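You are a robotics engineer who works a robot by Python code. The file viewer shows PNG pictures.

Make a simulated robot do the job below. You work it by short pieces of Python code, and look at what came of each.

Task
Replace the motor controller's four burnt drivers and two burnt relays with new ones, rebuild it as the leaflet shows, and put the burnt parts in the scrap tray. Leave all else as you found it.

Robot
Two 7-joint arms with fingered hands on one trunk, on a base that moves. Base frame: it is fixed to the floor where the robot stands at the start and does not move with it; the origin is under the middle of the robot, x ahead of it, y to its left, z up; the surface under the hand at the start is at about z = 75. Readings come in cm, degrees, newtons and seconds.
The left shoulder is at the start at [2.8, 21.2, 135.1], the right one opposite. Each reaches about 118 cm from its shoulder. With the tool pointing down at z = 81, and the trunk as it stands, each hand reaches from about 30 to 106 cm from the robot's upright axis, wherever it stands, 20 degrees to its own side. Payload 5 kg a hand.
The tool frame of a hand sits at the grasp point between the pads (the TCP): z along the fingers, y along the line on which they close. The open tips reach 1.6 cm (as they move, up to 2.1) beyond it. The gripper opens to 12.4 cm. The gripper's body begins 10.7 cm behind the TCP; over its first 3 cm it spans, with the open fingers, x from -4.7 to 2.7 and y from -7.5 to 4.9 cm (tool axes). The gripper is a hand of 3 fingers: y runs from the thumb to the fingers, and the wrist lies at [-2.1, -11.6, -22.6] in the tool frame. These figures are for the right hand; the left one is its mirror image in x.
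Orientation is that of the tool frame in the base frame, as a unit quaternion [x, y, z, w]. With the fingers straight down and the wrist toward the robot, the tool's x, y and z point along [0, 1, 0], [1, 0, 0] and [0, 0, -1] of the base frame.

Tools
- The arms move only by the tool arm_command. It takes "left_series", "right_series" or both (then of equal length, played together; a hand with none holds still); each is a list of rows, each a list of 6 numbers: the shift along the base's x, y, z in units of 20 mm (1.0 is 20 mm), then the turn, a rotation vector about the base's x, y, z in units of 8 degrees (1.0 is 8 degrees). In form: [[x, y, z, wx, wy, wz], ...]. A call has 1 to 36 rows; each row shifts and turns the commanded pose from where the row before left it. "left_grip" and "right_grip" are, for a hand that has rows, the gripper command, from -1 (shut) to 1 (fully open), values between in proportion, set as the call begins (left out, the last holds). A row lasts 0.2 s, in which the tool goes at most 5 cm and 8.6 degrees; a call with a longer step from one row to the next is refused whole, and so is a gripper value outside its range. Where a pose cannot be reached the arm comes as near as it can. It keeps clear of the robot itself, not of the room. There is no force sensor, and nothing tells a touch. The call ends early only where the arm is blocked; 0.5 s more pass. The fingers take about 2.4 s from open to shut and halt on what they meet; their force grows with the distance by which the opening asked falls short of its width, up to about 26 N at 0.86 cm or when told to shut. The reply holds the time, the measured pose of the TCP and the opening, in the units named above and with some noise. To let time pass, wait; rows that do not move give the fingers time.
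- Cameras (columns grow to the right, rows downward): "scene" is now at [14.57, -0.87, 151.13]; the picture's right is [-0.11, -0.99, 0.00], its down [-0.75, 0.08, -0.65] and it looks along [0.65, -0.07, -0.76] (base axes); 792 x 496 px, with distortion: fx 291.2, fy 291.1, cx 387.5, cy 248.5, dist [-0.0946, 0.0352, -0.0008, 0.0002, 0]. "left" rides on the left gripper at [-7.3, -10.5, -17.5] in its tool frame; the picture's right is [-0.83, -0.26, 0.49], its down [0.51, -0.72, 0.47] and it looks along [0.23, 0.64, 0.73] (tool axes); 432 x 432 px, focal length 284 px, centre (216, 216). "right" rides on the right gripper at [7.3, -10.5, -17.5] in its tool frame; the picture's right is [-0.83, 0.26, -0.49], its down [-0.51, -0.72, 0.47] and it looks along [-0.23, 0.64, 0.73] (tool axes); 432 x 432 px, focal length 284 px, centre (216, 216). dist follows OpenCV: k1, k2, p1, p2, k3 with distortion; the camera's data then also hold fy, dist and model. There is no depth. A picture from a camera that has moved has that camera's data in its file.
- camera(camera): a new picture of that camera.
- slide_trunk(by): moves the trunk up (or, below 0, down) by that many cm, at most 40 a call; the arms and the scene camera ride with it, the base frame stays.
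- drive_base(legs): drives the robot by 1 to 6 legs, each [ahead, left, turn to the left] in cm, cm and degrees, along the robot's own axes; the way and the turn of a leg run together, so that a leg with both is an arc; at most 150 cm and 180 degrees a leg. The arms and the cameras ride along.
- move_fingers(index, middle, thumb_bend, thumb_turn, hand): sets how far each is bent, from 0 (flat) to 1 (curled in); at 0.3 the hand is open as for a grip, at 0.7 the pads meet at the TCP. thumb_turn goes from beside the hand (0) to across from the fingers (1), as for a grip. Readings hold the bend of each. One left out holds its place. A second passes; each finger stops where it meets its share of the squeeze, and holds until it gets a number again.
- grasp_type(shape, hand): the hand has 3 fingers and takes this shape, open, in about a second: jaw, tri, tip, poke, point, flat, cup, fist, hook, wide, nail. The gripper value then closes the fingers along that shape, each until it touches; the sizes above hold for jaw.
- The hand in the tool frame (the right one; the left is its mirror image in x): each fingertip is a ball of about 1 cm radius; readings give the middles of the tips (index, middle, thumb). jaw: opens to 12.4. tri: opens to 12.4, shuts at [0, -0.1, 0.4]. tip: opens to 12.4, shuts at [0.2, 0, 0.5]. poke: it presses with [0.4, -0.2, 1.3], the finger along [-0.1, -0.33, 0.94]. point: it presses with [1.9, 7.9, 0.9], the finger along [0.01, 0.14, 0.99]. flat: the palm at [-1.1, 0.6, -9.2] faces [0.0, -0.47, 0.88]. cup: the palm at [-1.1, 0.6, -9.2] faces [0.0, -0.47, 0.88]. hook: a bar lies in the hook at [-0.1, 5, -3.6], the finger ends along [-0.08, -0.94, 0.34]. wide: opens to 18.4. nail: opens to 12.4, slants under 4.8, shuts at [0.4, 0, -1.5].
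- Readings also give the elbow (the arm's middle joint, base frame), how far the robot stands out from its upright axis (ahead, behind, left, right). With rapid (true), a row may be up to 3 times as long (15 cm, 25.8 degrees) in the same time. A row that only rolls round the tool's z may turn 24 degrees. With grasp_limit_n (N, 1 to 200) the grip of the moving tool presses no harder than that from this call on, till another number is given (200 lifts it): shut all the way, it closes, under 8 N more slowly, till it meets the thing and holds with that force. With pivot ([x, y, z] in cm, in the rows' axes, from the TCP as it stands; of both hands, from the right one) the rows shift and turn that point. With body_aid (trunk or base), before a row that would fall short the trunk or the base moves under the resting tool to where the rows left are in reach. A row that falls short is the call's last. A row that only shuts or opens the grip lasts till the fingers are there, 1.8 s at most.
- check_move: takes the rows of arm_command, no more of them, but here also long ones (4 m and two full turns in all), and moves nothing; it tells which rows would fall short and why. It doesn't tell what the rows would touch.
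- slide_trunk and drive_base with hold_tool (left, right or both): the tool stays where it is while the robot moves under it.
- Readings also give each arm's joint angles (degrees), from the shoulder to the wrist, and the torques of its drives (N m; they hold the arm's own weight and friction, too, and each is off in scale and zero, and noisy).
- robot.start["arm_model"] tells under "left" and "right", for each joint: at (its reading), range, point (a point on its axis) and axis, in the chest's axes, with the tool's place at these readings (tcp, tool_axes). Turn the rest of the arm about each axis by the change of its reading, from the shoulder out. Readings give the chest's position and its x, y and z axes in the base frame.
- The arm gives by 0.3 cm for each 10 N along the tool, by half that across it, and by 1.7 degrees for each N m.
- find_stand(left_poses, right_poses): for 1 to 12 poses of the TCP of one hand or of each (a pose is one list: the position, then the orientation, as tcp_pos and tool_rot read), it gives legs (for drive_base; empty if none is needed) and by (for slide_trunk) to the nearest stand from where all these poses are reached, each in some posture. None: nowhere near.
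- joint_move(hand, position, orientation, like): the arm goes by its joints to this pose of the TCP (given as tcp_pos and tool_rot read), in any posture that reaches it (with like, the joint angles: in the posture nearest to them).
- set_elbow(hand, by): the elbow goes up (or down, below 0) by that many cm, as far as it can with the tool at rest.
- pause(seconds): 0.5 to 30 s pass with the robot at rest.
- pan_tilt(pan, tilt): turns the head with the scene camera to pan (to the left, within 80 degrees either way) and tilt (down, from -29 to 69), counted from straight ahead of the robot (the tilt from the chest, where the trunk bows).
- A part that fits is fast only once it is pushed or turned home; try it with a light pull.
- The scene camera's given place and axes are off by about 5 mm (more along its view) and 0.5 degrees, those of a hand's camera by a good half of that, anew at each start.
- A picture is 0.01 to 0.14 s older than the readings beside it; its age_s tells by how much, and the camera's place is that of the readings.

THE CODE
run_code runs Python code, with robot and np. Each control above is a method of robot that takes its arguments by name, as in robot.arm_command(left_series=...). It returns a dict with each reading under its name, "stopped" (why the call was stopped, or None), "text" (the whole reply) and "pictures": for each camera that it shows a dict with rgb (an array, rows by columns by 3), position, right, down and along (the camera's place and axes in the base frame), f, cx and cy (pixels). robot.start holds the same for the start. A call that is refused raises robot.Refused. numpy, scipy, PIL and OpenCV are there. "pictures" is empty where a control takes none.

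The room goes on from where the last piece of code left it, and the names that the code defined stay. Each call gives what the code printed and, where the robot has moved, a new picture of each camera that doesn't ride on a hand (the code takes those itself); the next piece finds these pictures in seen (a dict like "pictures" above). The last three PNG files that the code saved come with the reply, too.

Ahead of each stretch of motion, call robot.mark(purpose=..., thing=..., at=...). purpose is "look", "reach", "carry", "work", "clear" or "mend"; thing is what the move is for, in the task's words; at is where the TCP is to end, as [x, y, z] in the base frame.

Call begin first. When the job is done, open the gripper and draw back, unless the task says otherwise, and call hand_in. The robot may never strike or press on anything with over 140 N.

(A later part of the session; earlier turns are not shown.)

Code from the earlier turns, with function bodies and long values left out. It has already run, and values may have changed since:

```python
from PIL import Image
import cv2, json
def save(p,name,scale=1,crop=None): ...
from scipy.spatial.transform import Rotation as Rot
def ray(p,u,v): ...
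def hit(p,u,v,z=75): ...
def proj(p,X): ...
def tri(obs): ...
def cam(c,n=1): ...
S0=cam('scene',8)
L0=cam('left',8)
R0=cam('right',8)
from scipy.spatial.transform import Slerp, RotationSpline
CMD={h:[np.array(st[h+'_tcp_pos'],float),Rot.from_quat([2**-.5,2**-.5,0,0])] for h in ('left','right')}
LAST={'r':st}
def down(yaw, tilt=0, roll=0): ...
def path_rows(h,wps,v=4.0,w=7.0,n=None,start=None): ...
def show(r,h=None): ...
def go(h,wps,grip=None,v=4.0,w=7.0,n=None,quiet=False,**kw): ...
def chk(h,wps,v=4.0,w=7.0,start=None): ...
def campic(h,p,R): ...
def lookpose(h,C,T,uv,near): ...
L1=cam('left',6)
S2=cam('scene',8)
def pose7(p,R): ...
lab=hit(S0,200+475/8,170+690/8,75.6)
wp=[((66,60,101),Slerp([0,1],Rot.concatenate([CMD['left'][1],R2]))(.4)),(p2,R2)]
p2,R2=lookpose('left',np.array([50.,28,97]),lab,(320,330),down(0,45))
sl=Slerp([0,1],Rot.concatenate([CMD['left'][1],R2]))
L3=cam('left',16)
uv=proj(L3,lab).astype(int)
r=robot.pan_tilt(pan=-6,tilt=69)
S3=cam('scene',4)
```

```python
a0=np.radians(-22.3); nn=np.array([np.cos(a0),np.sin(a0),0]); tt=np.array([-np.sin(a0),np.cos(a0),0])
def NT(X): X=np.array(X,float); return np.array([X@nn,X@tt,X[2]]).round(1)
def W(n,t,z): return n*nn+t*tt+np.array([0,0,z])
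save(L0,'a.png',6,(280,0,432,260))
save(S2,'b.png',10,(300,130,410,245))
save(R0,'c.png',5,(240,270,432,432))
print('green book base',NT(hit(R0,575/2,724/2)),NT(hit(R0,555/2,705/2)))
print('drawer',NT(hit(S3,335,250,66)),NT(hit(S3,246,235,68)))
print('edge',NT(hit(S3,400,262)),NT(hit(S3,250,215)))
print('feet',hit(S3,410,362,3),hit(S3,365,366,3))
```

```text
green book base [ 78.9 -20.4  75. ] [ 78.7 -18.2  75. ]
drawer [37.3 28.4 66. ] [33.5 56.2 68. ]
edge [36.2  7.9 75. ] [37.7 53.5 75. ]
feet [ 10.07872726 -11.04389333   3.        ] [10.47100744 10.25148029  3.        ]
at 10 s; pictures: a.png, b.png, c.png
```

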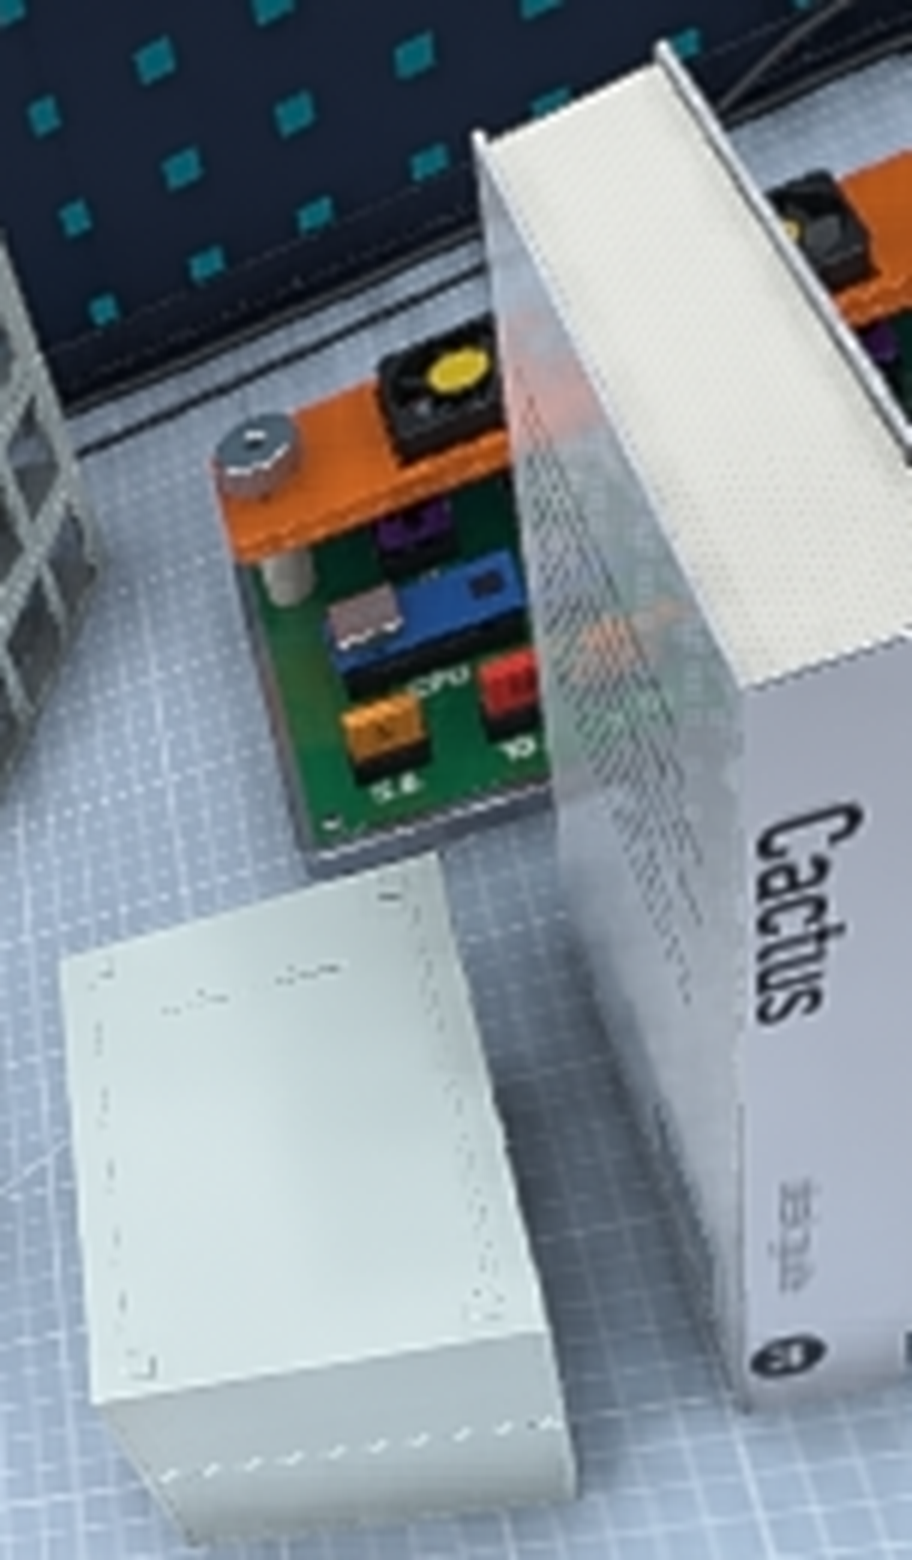

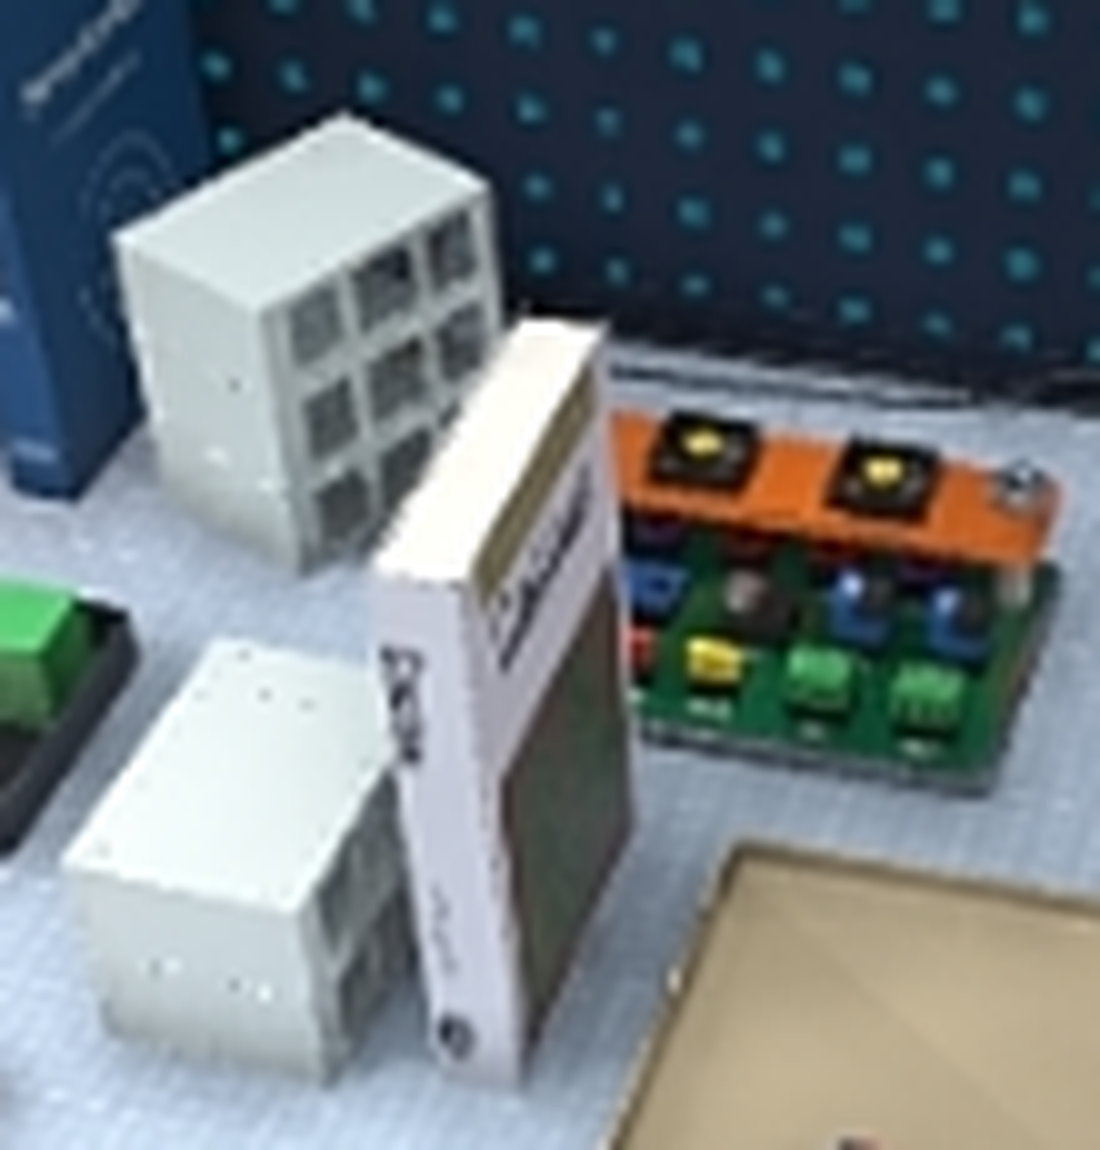

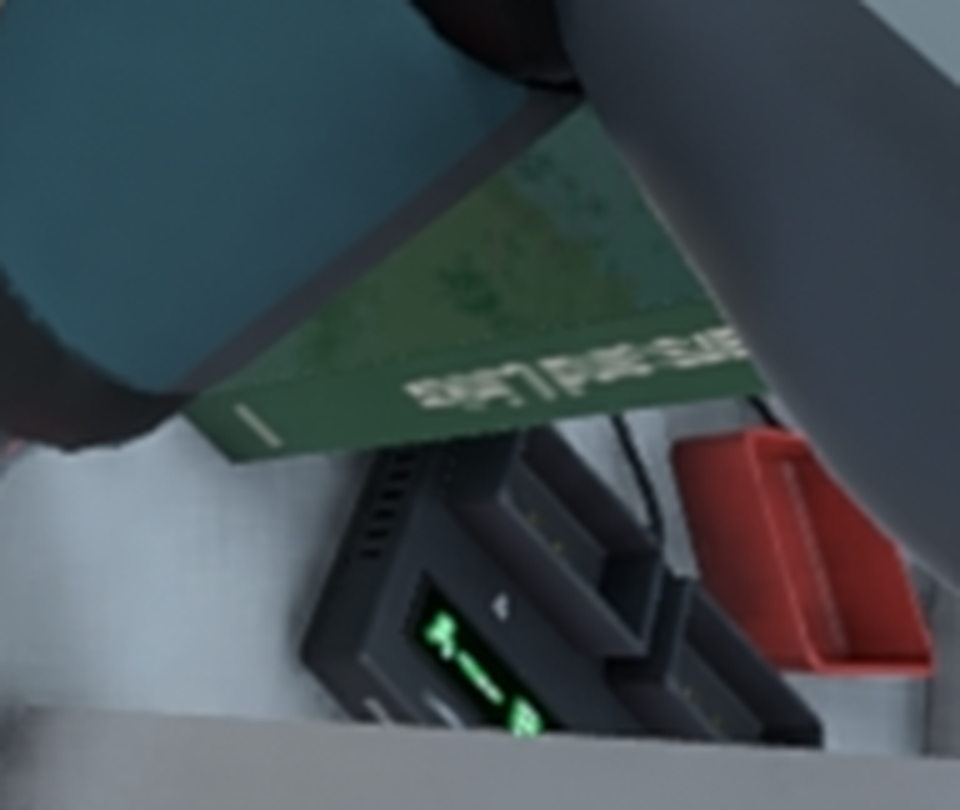

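```python
fL=lambda x,y:(L0,280+x/6-.5,y/6-.5); fS=lambda x,y:(S2,300+x/10-.5,130+y/10-.5)
for n,o in dict(book_near_left=[fL(745,690),fS(372,572)],book_far_left=[fL(477,132),fS(522,315)],book_far_right=[fL(662,42),fS(608,322)],cab_nl=[fL(95,1403),fS(62,862)],cab_nr=[fL(543,1330),fS(292,912)],cab_fl=[fL(60,960),fS(218,640)],
   cab2_nr=[(L0,512/2,172/2),fS(258,312)],cab2_fr=[(L0,560/2,77/2),fS(488,188)],fanL=[fL(459,370),fS(704,443)]).items():
    X,e=tri(o);print(n,NT(X),np.round(e,2))
print('book base',NT(hit(*fL(745,1412))),NT(hit(*fS(520,1088))),NT(hit(*fS(635,830))))
print('board FL',NT(hit(*fL(308,878))),'FR',NT(hit(*fS(990,795))), NT(hit(R0,115+475/7,5+820/7)),'BR',NT(hit(R0,115+730/7,5+712/7)))
print('mat',[NT(hit(S2,u,v,76)) for u,v in [(346,286),(373,215),(489,315)]])
print('tray',[NT(hit(L1,u/2.5,v/2.5,76.3)) for u,v in [(590,620),(843,615),(840,478),(612,500)]])
# arm model
AM=robot.start['arm_model']
def fk(h,q,chest):
    m=AM[h]; cp,cR=chest
    T=np.eye(3);t=np.zeros(3);pts=[];axs=[]
    for i in range(7):
        a=np.array(m['axis'][i]);p=np.array(m['point'][i]);a=a/np.linalg.norm(a)
        pts.append(T@p+t);axs.append(T@a)
        Ri=Rot.from_rotvec(a*np.radians(q[i]-m['at'][i])).as_matrix()
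        t=t+T@(p-Ri@p);T=T@Ri
    tcp=T@np.array(m['tcp'])+t; Rt=T@np.array(m['tool_axes']).T
    return cp+cR@tcp,cR@Rt,np.array(pts)@cR.T+cp,np.array(axs)@cR.T
def chest_of(r): return np.array(r['chest position'],float),np.array(r['chest axes'],float).T
r=robot.camera(camera='scene'); r=robot.check_move(left_series=[[0]*6]); print(r.keys())
r=LAST['r']
for h in ('left','right'):
    o=fk(h,r[h+'_joint angles'],chest_of(r));print(o[0].round(1),r[h+'_tcp_pos'],o[2][3].round(1),r[h+'_elbow'],o[2][5].round(1))
```

```text
book_near_left [78.  39.  97.7] [0.34 0.34]
book_far_left [92.1 39.6 98. ] [0.42 0.42]
book_far_right [92.6 36.8 97.8] [0.37 0.37]
cab_nl [76.9 51.9 83.4] [0.35 0.35]
cab_nr [76.5 42.9 83.9] [0.43 0.43]
cab_fl [89.3 51.7 83.9] [0.44 0.44]
cab2_nr [100.1  54.1  90.8] [0.38 0.38]
cab2_fr [113.3  50.1  89.2] [0.35 0.35]
fanL [108.2  39.3  82.2] [0.42 0.42]
book base [78.6 39.  75. ] [78.1 36.6 75. ] [92.2 37.1 75. ]
board FL [98.3 46.1 75. ] FR [97.9 24.4 75. ] [99.5 24.2 75. ] BR [113.9  24.5  75. ]
mat [array([58. , 30.7, 76. ]), array([90.8, 32.6, 76. ]), array([ 59.9, -12.5,  76. ])]
tray [array([62.1, 72.3, 76.3]), array([62. , 54.3, 76.3]), array([73.5, 54.5, 76.3]), array([73.9, 72.6, 76.3])]
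dict_keys(['stopped', 'text', 'every row is in reach', 'left fingertips at the last pose, as now bent (base frame)', 'pictures'])
[68.9 37.1 91.4] [69.04, 37.16, 91.47] [ 2.7 32.6 88.6] [3.05, 33.03, 88.46] [ 45.2  36.9 100.5]
[ 60.7 -24.7  95.4] [60.74, -24.73, 95.49] [ 15.1 -34.7  90.7] [15.2, -34.46, 90.52] [ 49.1 -26.9 118. ]
at 10 s; pictures: scene
```

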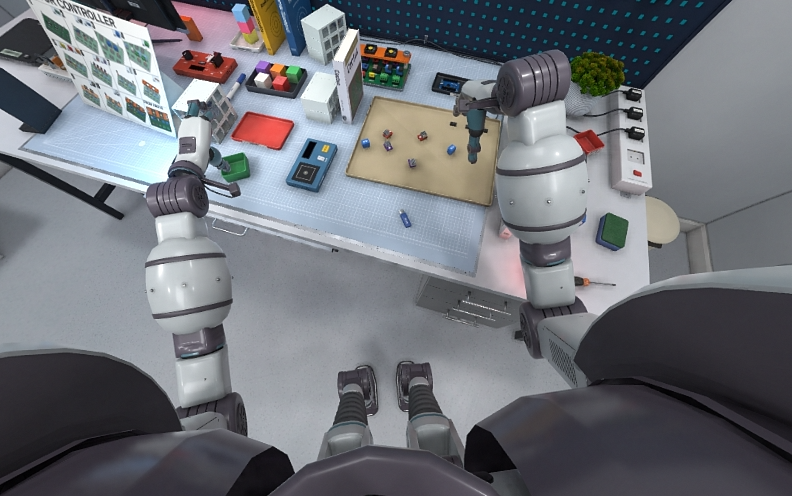

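```python
def rows2(wl,wr,v=4.0,w=7.0):
    rl,el=path_rows('left',wl,v,w); rr,er=path_rows('right',wr,v,w)
    N=max(len(rl),len(rr))
    rl,el=path_rows('left',wl,v,w,n=N); rr,er=path_rows('right',wr,v,w,n=N)
    assert len(rl)==len(rr)
    return rl,rr,el,er
def go2(wl,wr,v=4.0,w=7.0,**kw):
    rl,rr,el,er=rows2(wl,wr,v,w)
    r=robot.arm_command(left_series=rl.tolist(),right_series=rr.tolist(),**kw); LAST['r']=r
    CMD['left']=list(el);CMD['right']=list(er)
    show(r);return r
wl=[((42,34,99),down(5,30))]; wr=[((52,-37,99),down(-10,5))]
rl,rr,el,er=rows2(wl,wr); print(robot.check_move(left_series=rl.tolist(),right_series=rr.tolist())['text'])
```

```text
left hand would fall short: row 8, 9 (row 8: joint 4 at its end (1 is at the shoulder); short by 3.2 cm and 1.0 degrees; no clear posture reaches the last pose from here; it does with the base -10.0 cm ahead and 0.0 to the left; it does with the tool turned by [-8.0, -11.0, -5.0] degrees about the base axes; with body_aid the robot looks for a place from which the rows are in reach)
left fingertips at the last pose, as now bent (base frame): [[48.6, 33.7, 102.2], [48.5, 36.2, 102.1], [36.0, 33.5, 95.2]]
right fingertips at the last pose, as now bent (base frame): [[59.1, -37.3, 99.2], [58.8, -39.8, 99.1], [44.9, -35.7, 98.1]]
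at 10 s; pictures: scene
```

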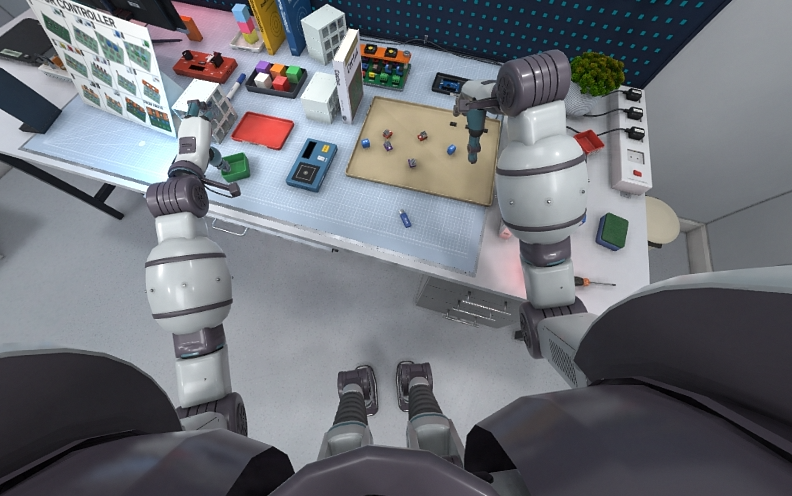

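```python
wl=[((58,36,96),down(5,28)),((43,36,97),down(10,8))]; wr=[((52,-37,99),down(-10,5))]
rl,rr,el,er=rows2(wl,wr); c=robot.check_move(left_series=rl.tolist(),right_series=rr.tolist()); print(c['text'])
if 'every row is in reach' in c['text']:
    robot.mark(purpose='reach',thing='motor controller',at=[86,-10,99])
    r=go2(wl,wr); print(r['stands out'])
    R1=cam('right',8); save(R1,'a.png',2.5)
```

```text
left hand would fall short: row 8, 9 (row 8: joint 4 at its end (1 is at the shoulder); short by 0.8 cm and 1.0 degrees; the last pose is in reach with the trunk moved by -50.0 cm; with body_aid the robot looks for a place from which the rows are in reach)
left fingertips at the last pose, as now bent (base frame): [[50.3, 36.4, 97.6], [49.9, 38.8, 97.5], [36.1, 34.8, 95.8]]
right fingertips at the last pose, as now bent (base frame): [[59.1, -37.3, 99.2], [58.8, -39.8, 99.1], [44.9, -35.7, 98.1]]
at 10 s; pictures: scene
```

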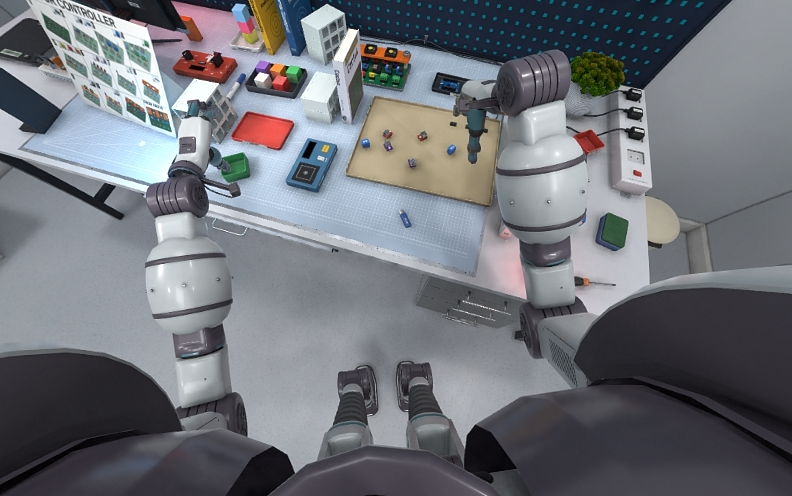

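```python
wl=[((57,39,95),down(5,28)),((42,46,95),down(20,8))]
rl,rr,el,er=rows2(wl,wr); c=robot.check_move(left_series=rl.tolist(),right_series=rr.tolist()); print(c['text'])
if 'every row is in reach' in c['text']:
    robot.mark(purpose='reach',thing='motor controller',at=[86,-10,99])
    r=go2(wl,wr); print(r['stands out'])
    R1=cam('right',8); save(R1,'a.png',2.5)
```

```text
every row is in reach
left fingertips at the last pose, as now bent (base frame): [[49.1, 47.6, 95.5], [48.4, 50.0, 95.5], [35.5, 43.6, 93.8]]
right fingertips at the last pose, as now bent (base frame): [[59.1, -37.3, 99.2], [58.8, -39.8, 99.1], [44.9, -35.7, 98.1]]
left t 12.3 tcp [42.11, 46.05, 95.06] err [0.11 0.05 0.06] [ 0.1 -0.1 -0.1] w 12.39 elbow [-9.1, 38.3, 92.15] q [-6.2, 18.6, 30.4, 140.1, 21.3, -82.7, 12.4]
right t 12.3 tcp [51.85, -36.91, 99.04] err [-0.15  0.09  0.04] [-0.1 -0.2 -0.2] w 12.38 elbow [5.25, -39.12, 90.59] q [12.2, 21.1, 14.7, 135.9, 18.5, -95.1, 12.4]
[60.8, 26.0, 51.6, 47.2]
at 12 s; pictures: scene, a.png
```

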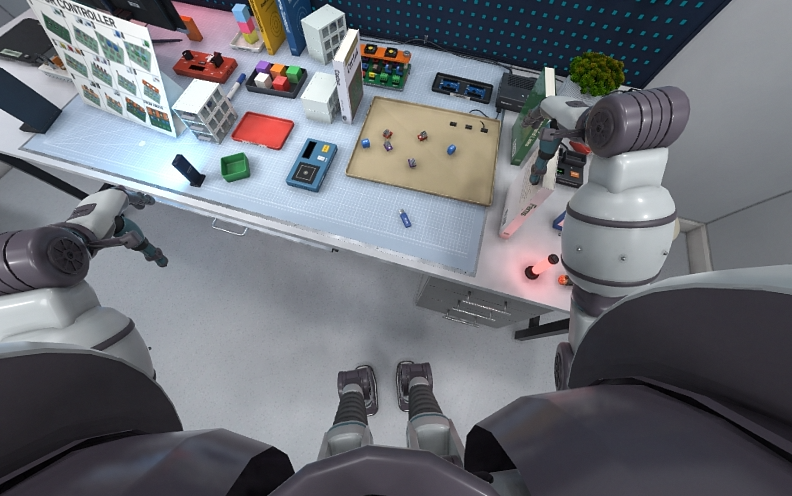

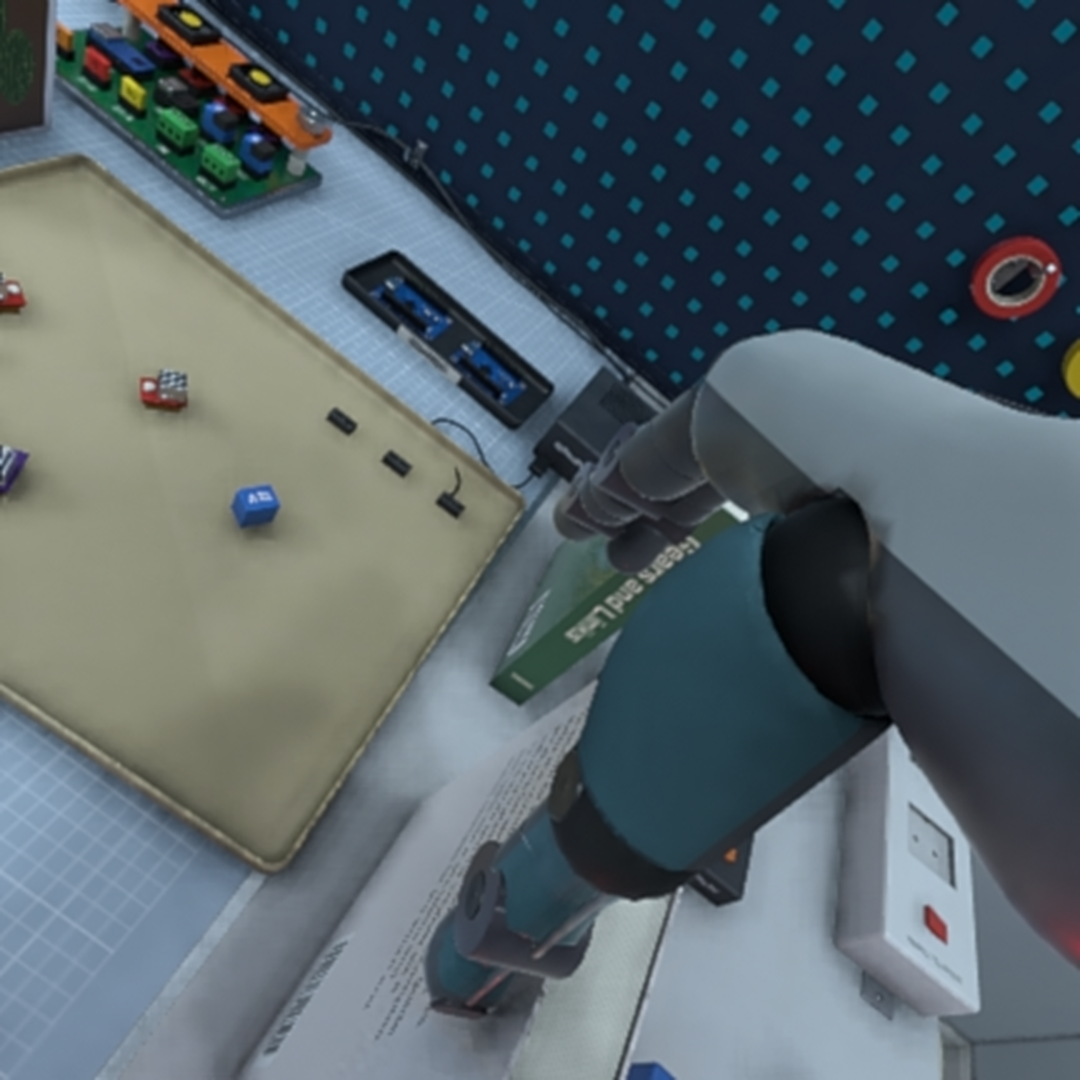

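```python
S4=cam('scene',8)
a=Image.fromarray(S3['rgb']).crop((480,120,600,300)).resize((720,1080),Image.LANCZOS); b=Image.fromarray(S4['rgb']).crop((480,120,600,300)).resize((720,1080),Image.LANCZOS)
im=Image.new('RGB',(1440,1080));im.paste(a,(0,0));im.paste(b,(720,0));im.save('a.png')
print(NT(hit(S4,501,237)),NT(hit(S4,508,238)),NT(hit(R1,425/2.5,800/2.5)), 'thumb',NT([44.9,-35.7,98.1]))
print('lamp',NT(hit(S4,531,273)))
save(S4,'b.png',10,(345,90,505,210))
```

```text
[ 51.2 -17.3  75. ] [ 51.5 -19.3  75. ] [ 68.9 -17.8  75. ] thumb [ 55.1 -16.   98.1]
lamp [ 43.1 -26.8  75. ]
at 12 s; pictures: a.png, b.png
```

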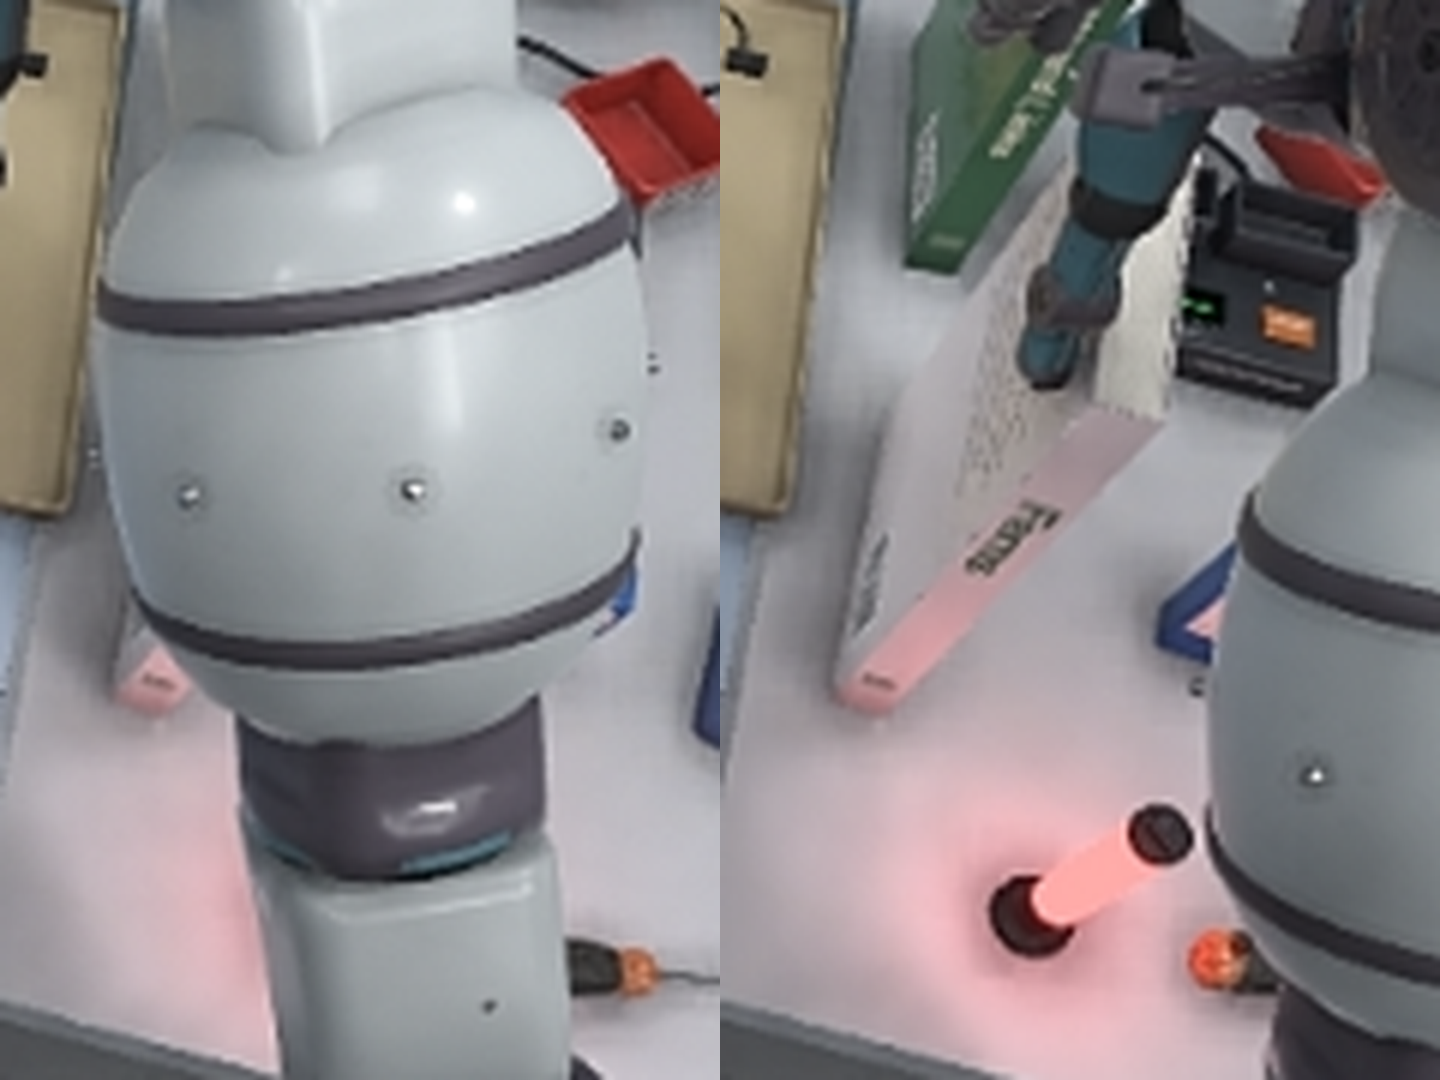

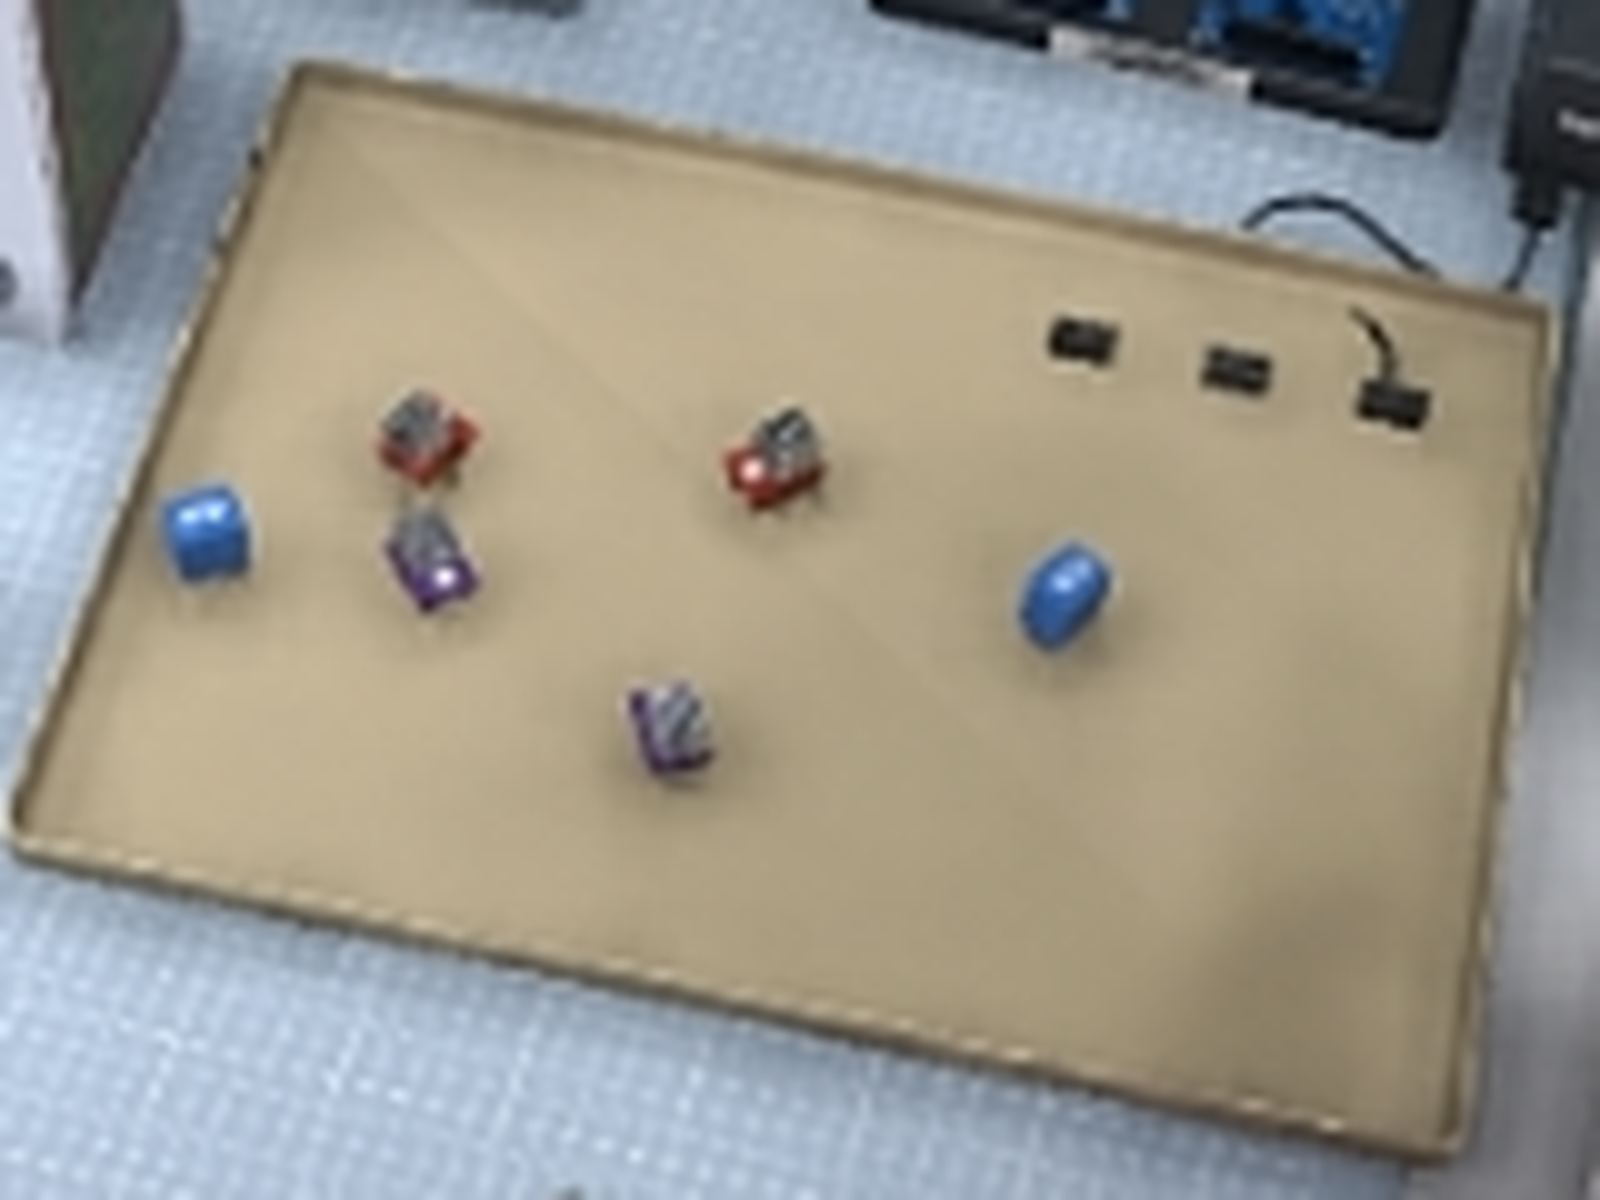

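```python
b0=hit(S4,501,237); print([ (z,proj(S4,[b0[0],b0[1],z]).round(1)) for z in (95,97,99,101)])
robot.mark(purpose='reach',thing='motor controller',at=[86,-10,99])
r=robot.drive_base(legs=[[33,27,0]]); LAST['r']=r; print(r['text'])
for h in ('left','right'): CMD[h]=[np.array(r[h+'_tcp_pos']),Rot.from_quat(r[h+'_tool_rot'])]
R2=cam('right',8); save(R2,'a.png',2.5)
S5=cam('scene',8); save(S5,'b.png',2)
```

```text
[(95, array([533.8, 200.4])), (97, array([538.1, 195.6])), (99, array([542.6, 190.4])), (101, array([547.5, 185. ]))]
t: 15.4
left_tcp_pos: [74.64, 72.88, 95.09]
left_tool_rot: [0.573, 0.817, 0.057, 0.038]
left_grip_width: 12.39
left_shape: jaw
left_bend: [0.3, 0.3, 0.3, 0.97]
left_fingertips: [[-0.93, 7.04, 0.42], [1.61, 7.2, 0.47], [-0.05, -7.18, 0.25]]
left_joint angles: [-6.1, 18.7, 30.3, 140.0, 21.2, -82.9, 12.4]
left_joint torques: [2.93, 13.32, 8.34, 14.88, -0.07, 1.85, -0.27]
left_elbow: [23.42, 65.31, 91.92]
right_tcp_pos: [84.48, -10.05, 98.98]
right_tool_rot: [0.766, 0.641, 0.029, 0.035]
right_grip_width: 12.38
right_shape: jaw
right_bend: [0.3, 0.3, 0.3, 0.97]
right_fingertips: [[0.83, 7.09, 0.41], [-1.63, 7.27, 0.5], [-0.01, -7.21, 0.26]]
right_joint angles: [12.3, 21.1, 14.7, 135.9, 18.6, -95.3, 12.3]
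right_joint torques: [11.84, 15.06, 7.13, 11.32, 0.12, 1.17, 0.32]
right_elbow: [38.14, -12.06, 90.82]
trunk travel left (down, up): [-53.4, 2.9]
robot x, y, heading: [32.57, 26.75, -0.1]
stands out: [60.7, 26.0, 51.6, 47.3]
chest position: [33.37, 26.68, 135.62]
chest axes: [[0.9727, 0.0001, -0.2322], [0.0001, 1.0, 0.0006], [0.2322, -0.0006, 0.9727]]
head pan, tilt: [-5.9, 68.8]
at 15 s; pictures: scene, a.png, b.png
```

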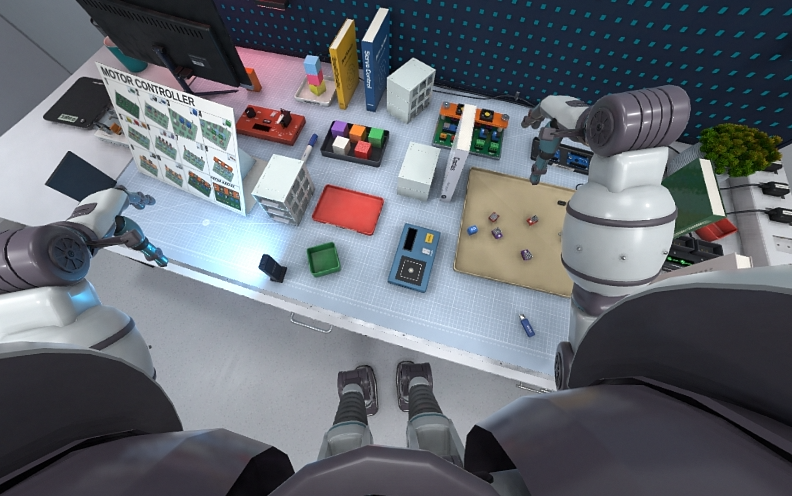

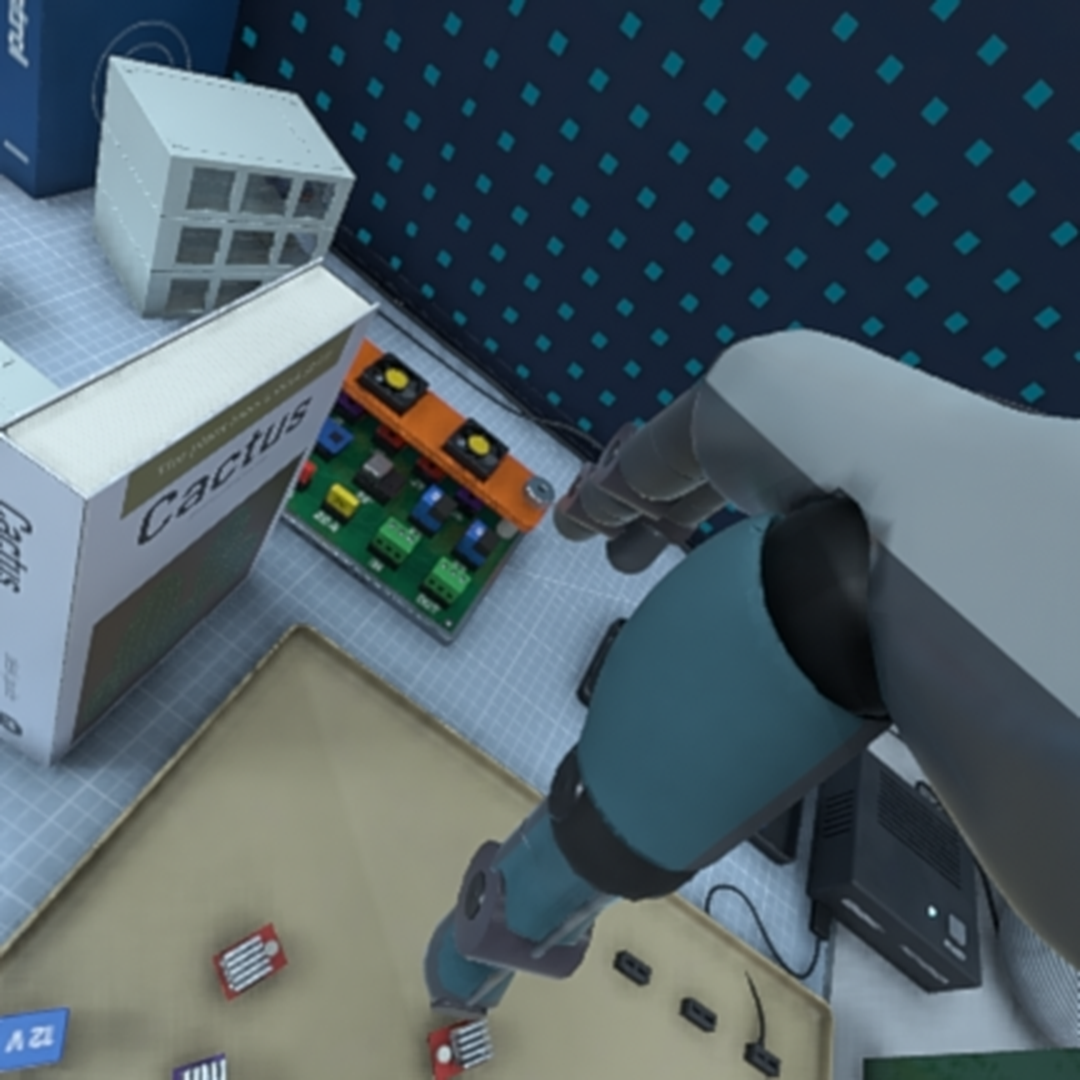

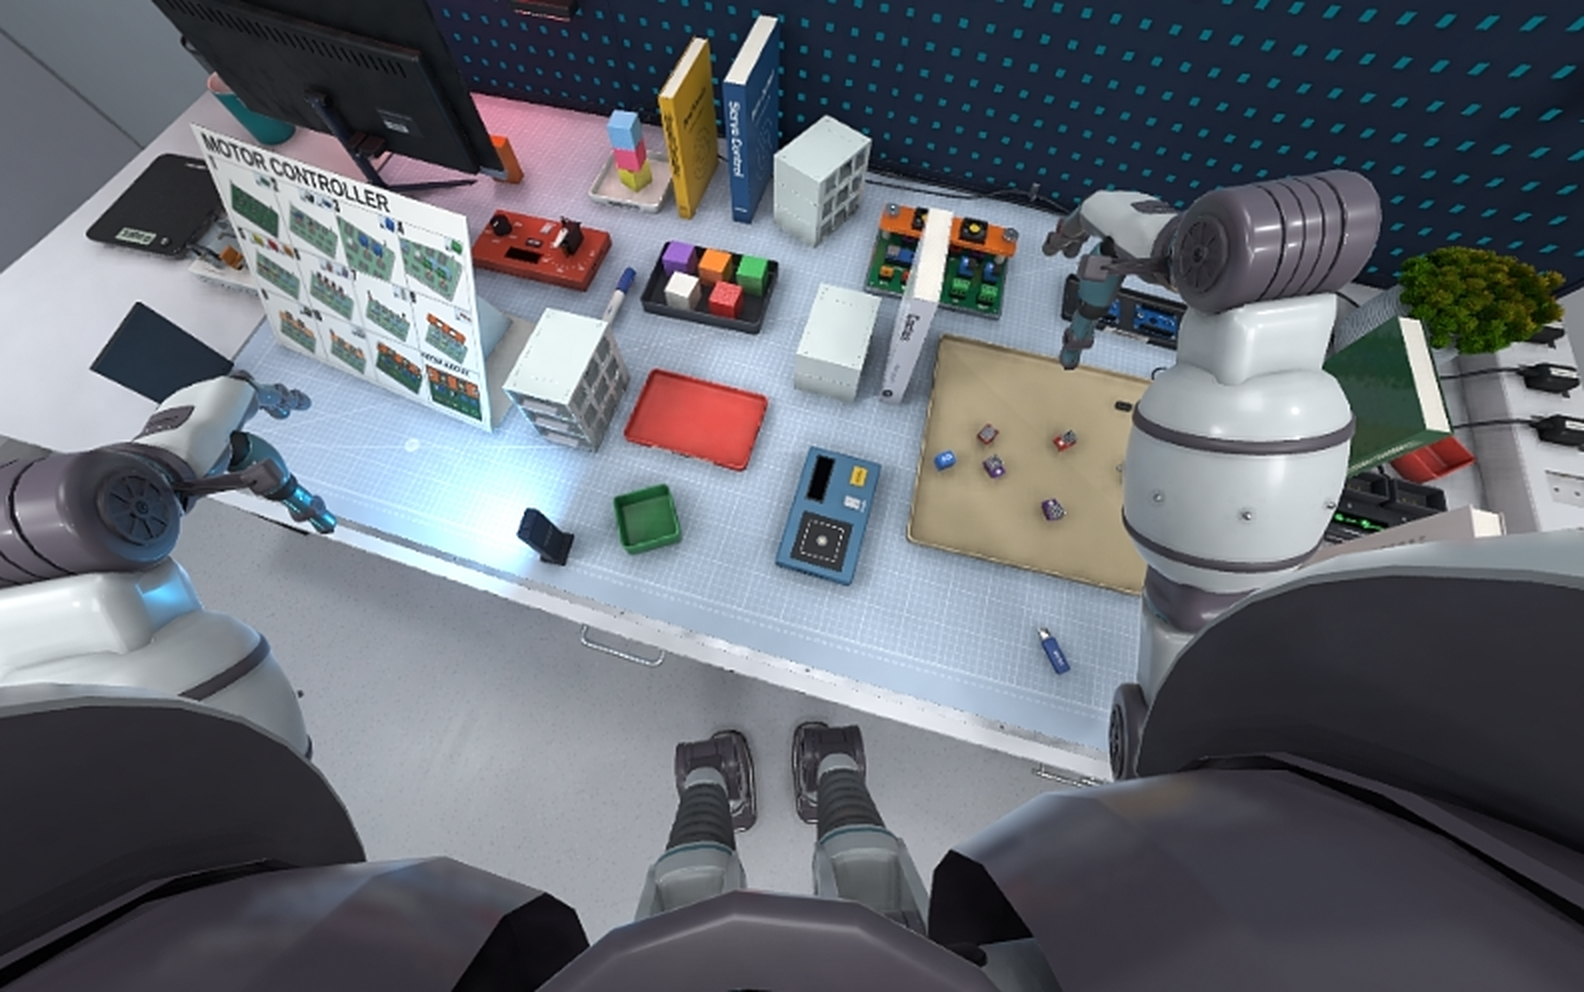

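```python
def zoom(p,u,v,half=30,sc=14,name='a.png',marks=None,grid=True,hv=None):
    hv=hv or half
    u0,v0=int(round(u-half)),int(round(v-hv))
    img=p['rgb']; pad=cv2.copyMakeBorder(img,200,200,200,200,cv2.BORDER_CONSTANT)
    c=pad[v0+200:v0+200+2*hv,u0+200:u0+200+2*half]
    big=np.ascontiguousarray(cv2.resize(c,None,fx=sc,fy=sc,interpolation=cv2.INTER_CUBIC))
    if grid:
        for x in range((u0//10+1)*10,u0+2*half,10):
            X=int((x-u0+.5)*sc); cv2.line(big,(X,0),(X,12),(255,255,0),1); cv2.putText(big,str(x),(X-14,26),0,.45,(255,255,0),1)
        for y in range((v0//10+1)*10,v0+2*hv,10):
            Y=int((y-v0+.5)*sc); cv2.line(big,(0,Y),(12,Y),(255,255,0),1); cv2.putText(big,str(y),(14,Y+5),0,.45,(255,255,0),1)
    for m in (marks or []):
        m=np.atleast_2d(m); q=((m-[u0,v0]+.5)*sc*16).round().astype(np.int32)
        if len(q)==1: cv2.circle(big,tuple(int(a) for a in q[0]),48,(255,0,255),1,cv2.LINE_AA,4)
        else: cv2.polylines(big,[q],False,(0,255,255),1,cv2.LINE_AA,4)
    if name: Image.fromarray(big).save(name)
    print('zoom origin',u0,v0,'scale',sc)
    return big
ps=[robot.camera(camera='right')['pictures']['right'] for i in range(5)]
print(np.array([np.r_[p['position'],p['along']] for p in ps]))
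zoom(R2,175,195,65,9,'a.png'); zoom(S5,470,130,50,12,'b.png',hv=38)
print(tri([(R0,115+748/7-.5,5+530/7-.5),(R1,313/2.5-.5,117/2.5-.5),(R2,540/2.5-.5,487/2.5-.5),(S5,1010/2-.5,234/2-.5)]))
```

```text
[[ 73.92    -0.7    115.51     0.6518  -0.3538  -0.6708]
 [ 73.92    -0.7    115.51     0.6518  -0.3538  -0.6708]
 [ 73.92    -0.7    115.51     0.6518  -0.3538  -0.6708]
 [ 73.92    -0.7    115.51     0.6518  -0.3538  -0.6708]
 [ 73.92    -0.7    115.51     0.6518  -0.3538  -0.6708]]
zoom origin 110 130 scale 9
zoom origin 420 92 scale 12
(array([111.39007852, -17.70436722,  81.91808583]), [0.43964174099891823, 0.2774042952128585, 0.22985076315507674, 0.7296484441876303])
at 15 s; pictures: a.png, b.png
```

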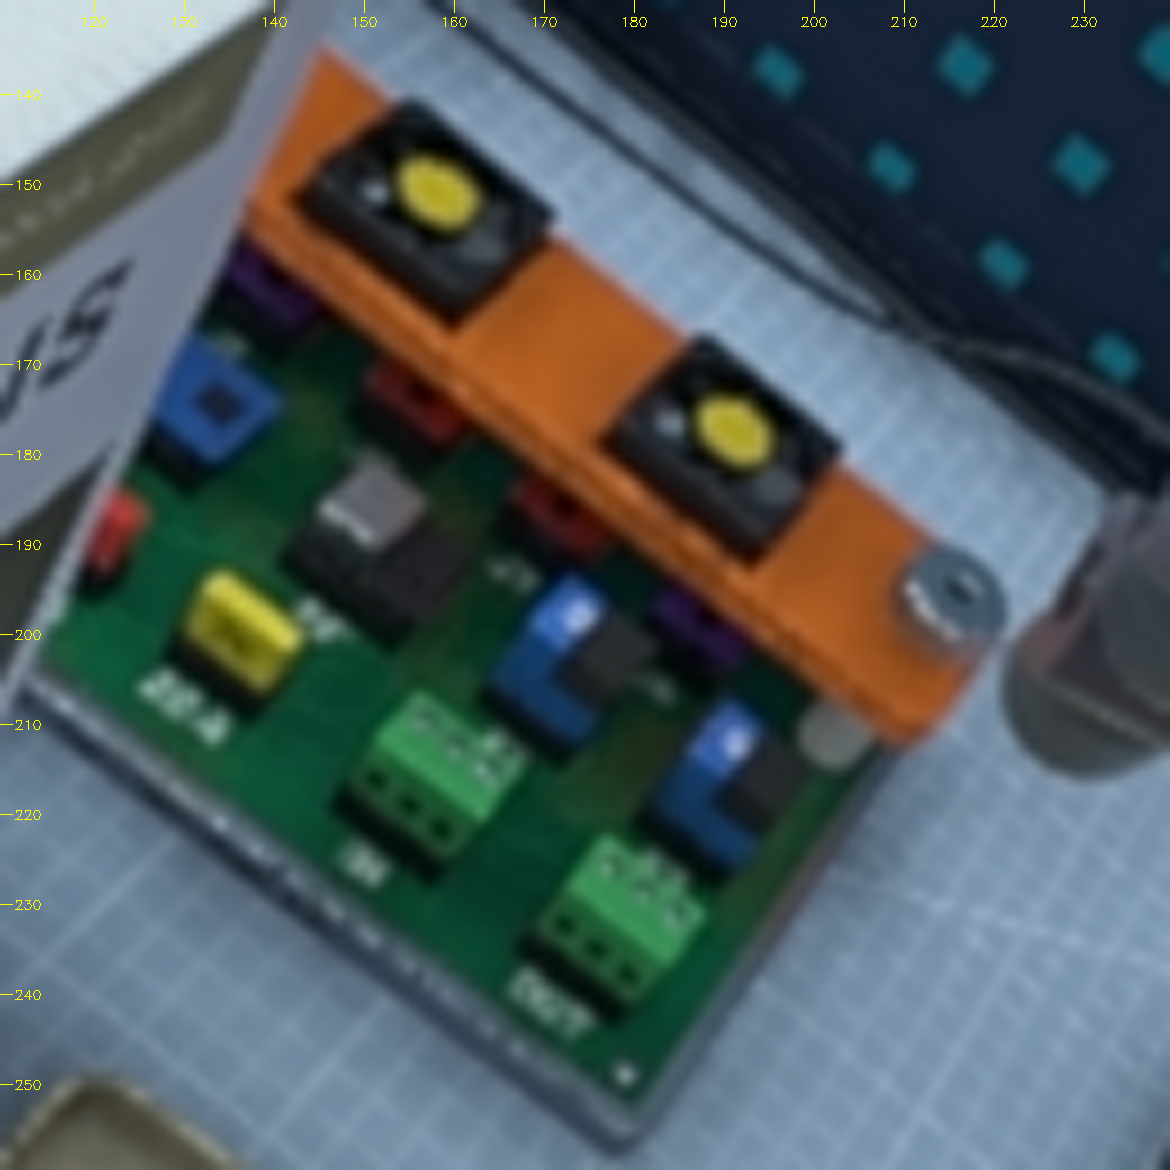

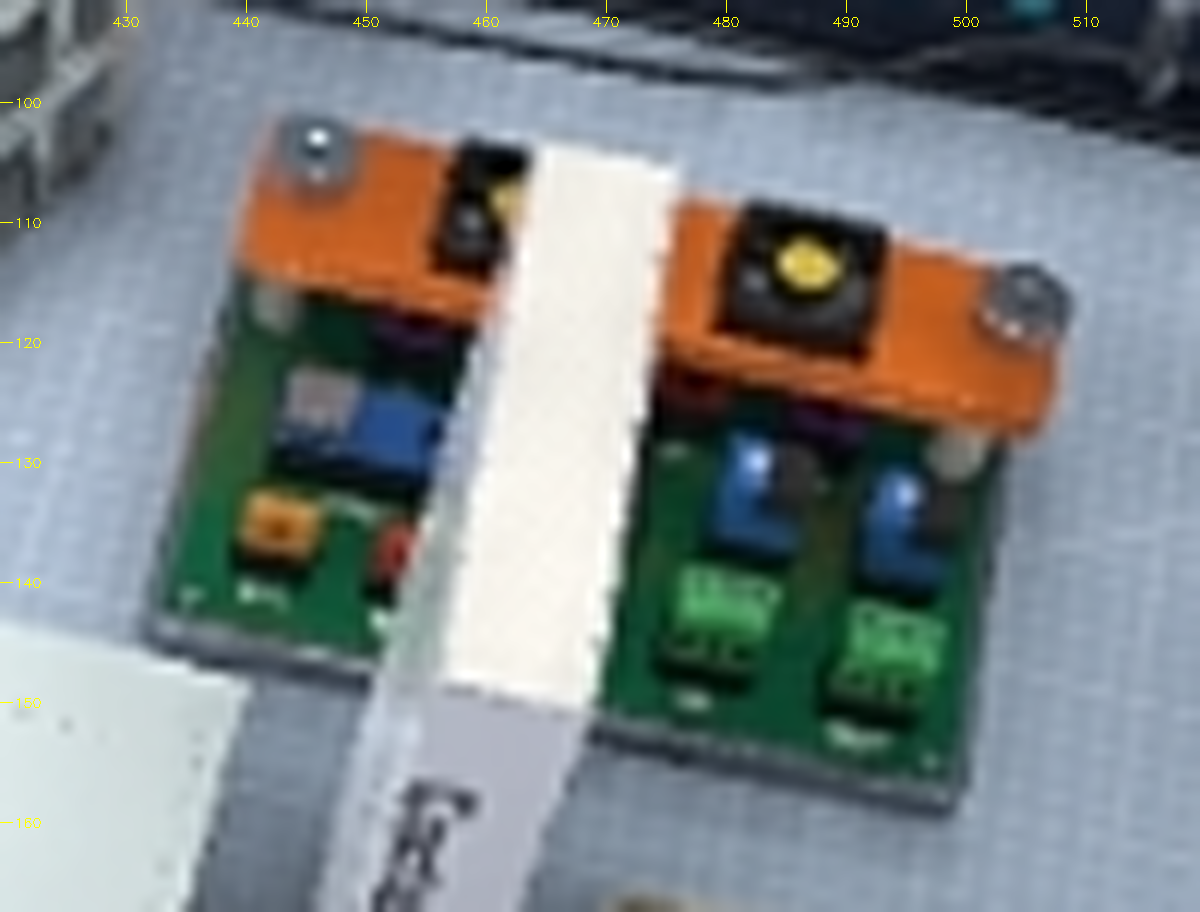

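```python
def gv(w): return float(np.clip(2*w/12.4-1,-1,1))
VIEWS={'R0':R0,'R1':R1,'R2':R2}
def snap(name,n=8,h='right'):
    ps=[robot.camera(camera=h) for i in range(n)]
    p=dict(ps[-1]['pictures'][h]); p['rgbf']=np.mean([q['pictures'][h]['rgb'].astype(np.float32) for q in ps],0); p['rgb']=np.clip(p['rgbf']+.5,0,255).astype(np.uint8)
    p['r']=LAST['r']; p['cmd']=(CMD[h][0].copy(),CMD[h][1]); VIEWS[name]=p; return p
robot.mark(purpose='reach',thing='right nut of the fan bridge',at=[111.4,-17.7,84])
r=robot.grasp_type(shape='nail',hand='right'); print(r['right_fingertips'],r['right_bend'],r['right_grip_width'])
chk('right',[((106,-15,90),down(-25))])
r=go('right',[((106,-15,90),down(-25))],grip=gv(4.2))
print(r['right_fingertips'],r['right_bend'])
R3=snap('R3'); save(R3,'a.png',2.5)
```

```text
[[-0.06, 7.14, 0.31], [-1.36, -0.36, -5.43], [-0.01, -7.21, 0.26]] [0.31, 0.92, 0.3, 0.97] 11.62
8 every row is in reach
right fingertips at the last pose, as now bent (base frame): [[112.5, -18.0, 89.7], [105.2, -16.0, 95.5], [99.5, -11.9, 89.8]]
right t 18.5 tcp [106.12, -14.94, 90.18] err [0.12 0.06 0.18] [0.2 0.4 0.1] w 4.2 elbow [54.88, -9.3, 94.1] q [34.1, 18.0, 4.8, 97.8, 4.1, -85.3, 19.5]
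[[0.43, 3.01, -1.53], [-1.31, -0.38, -5.86], [0.25, -3.31, -1.64]] [0.69, 0.93, 0.47, 1.0]
at 18 s; pictures: scene, a.png
```

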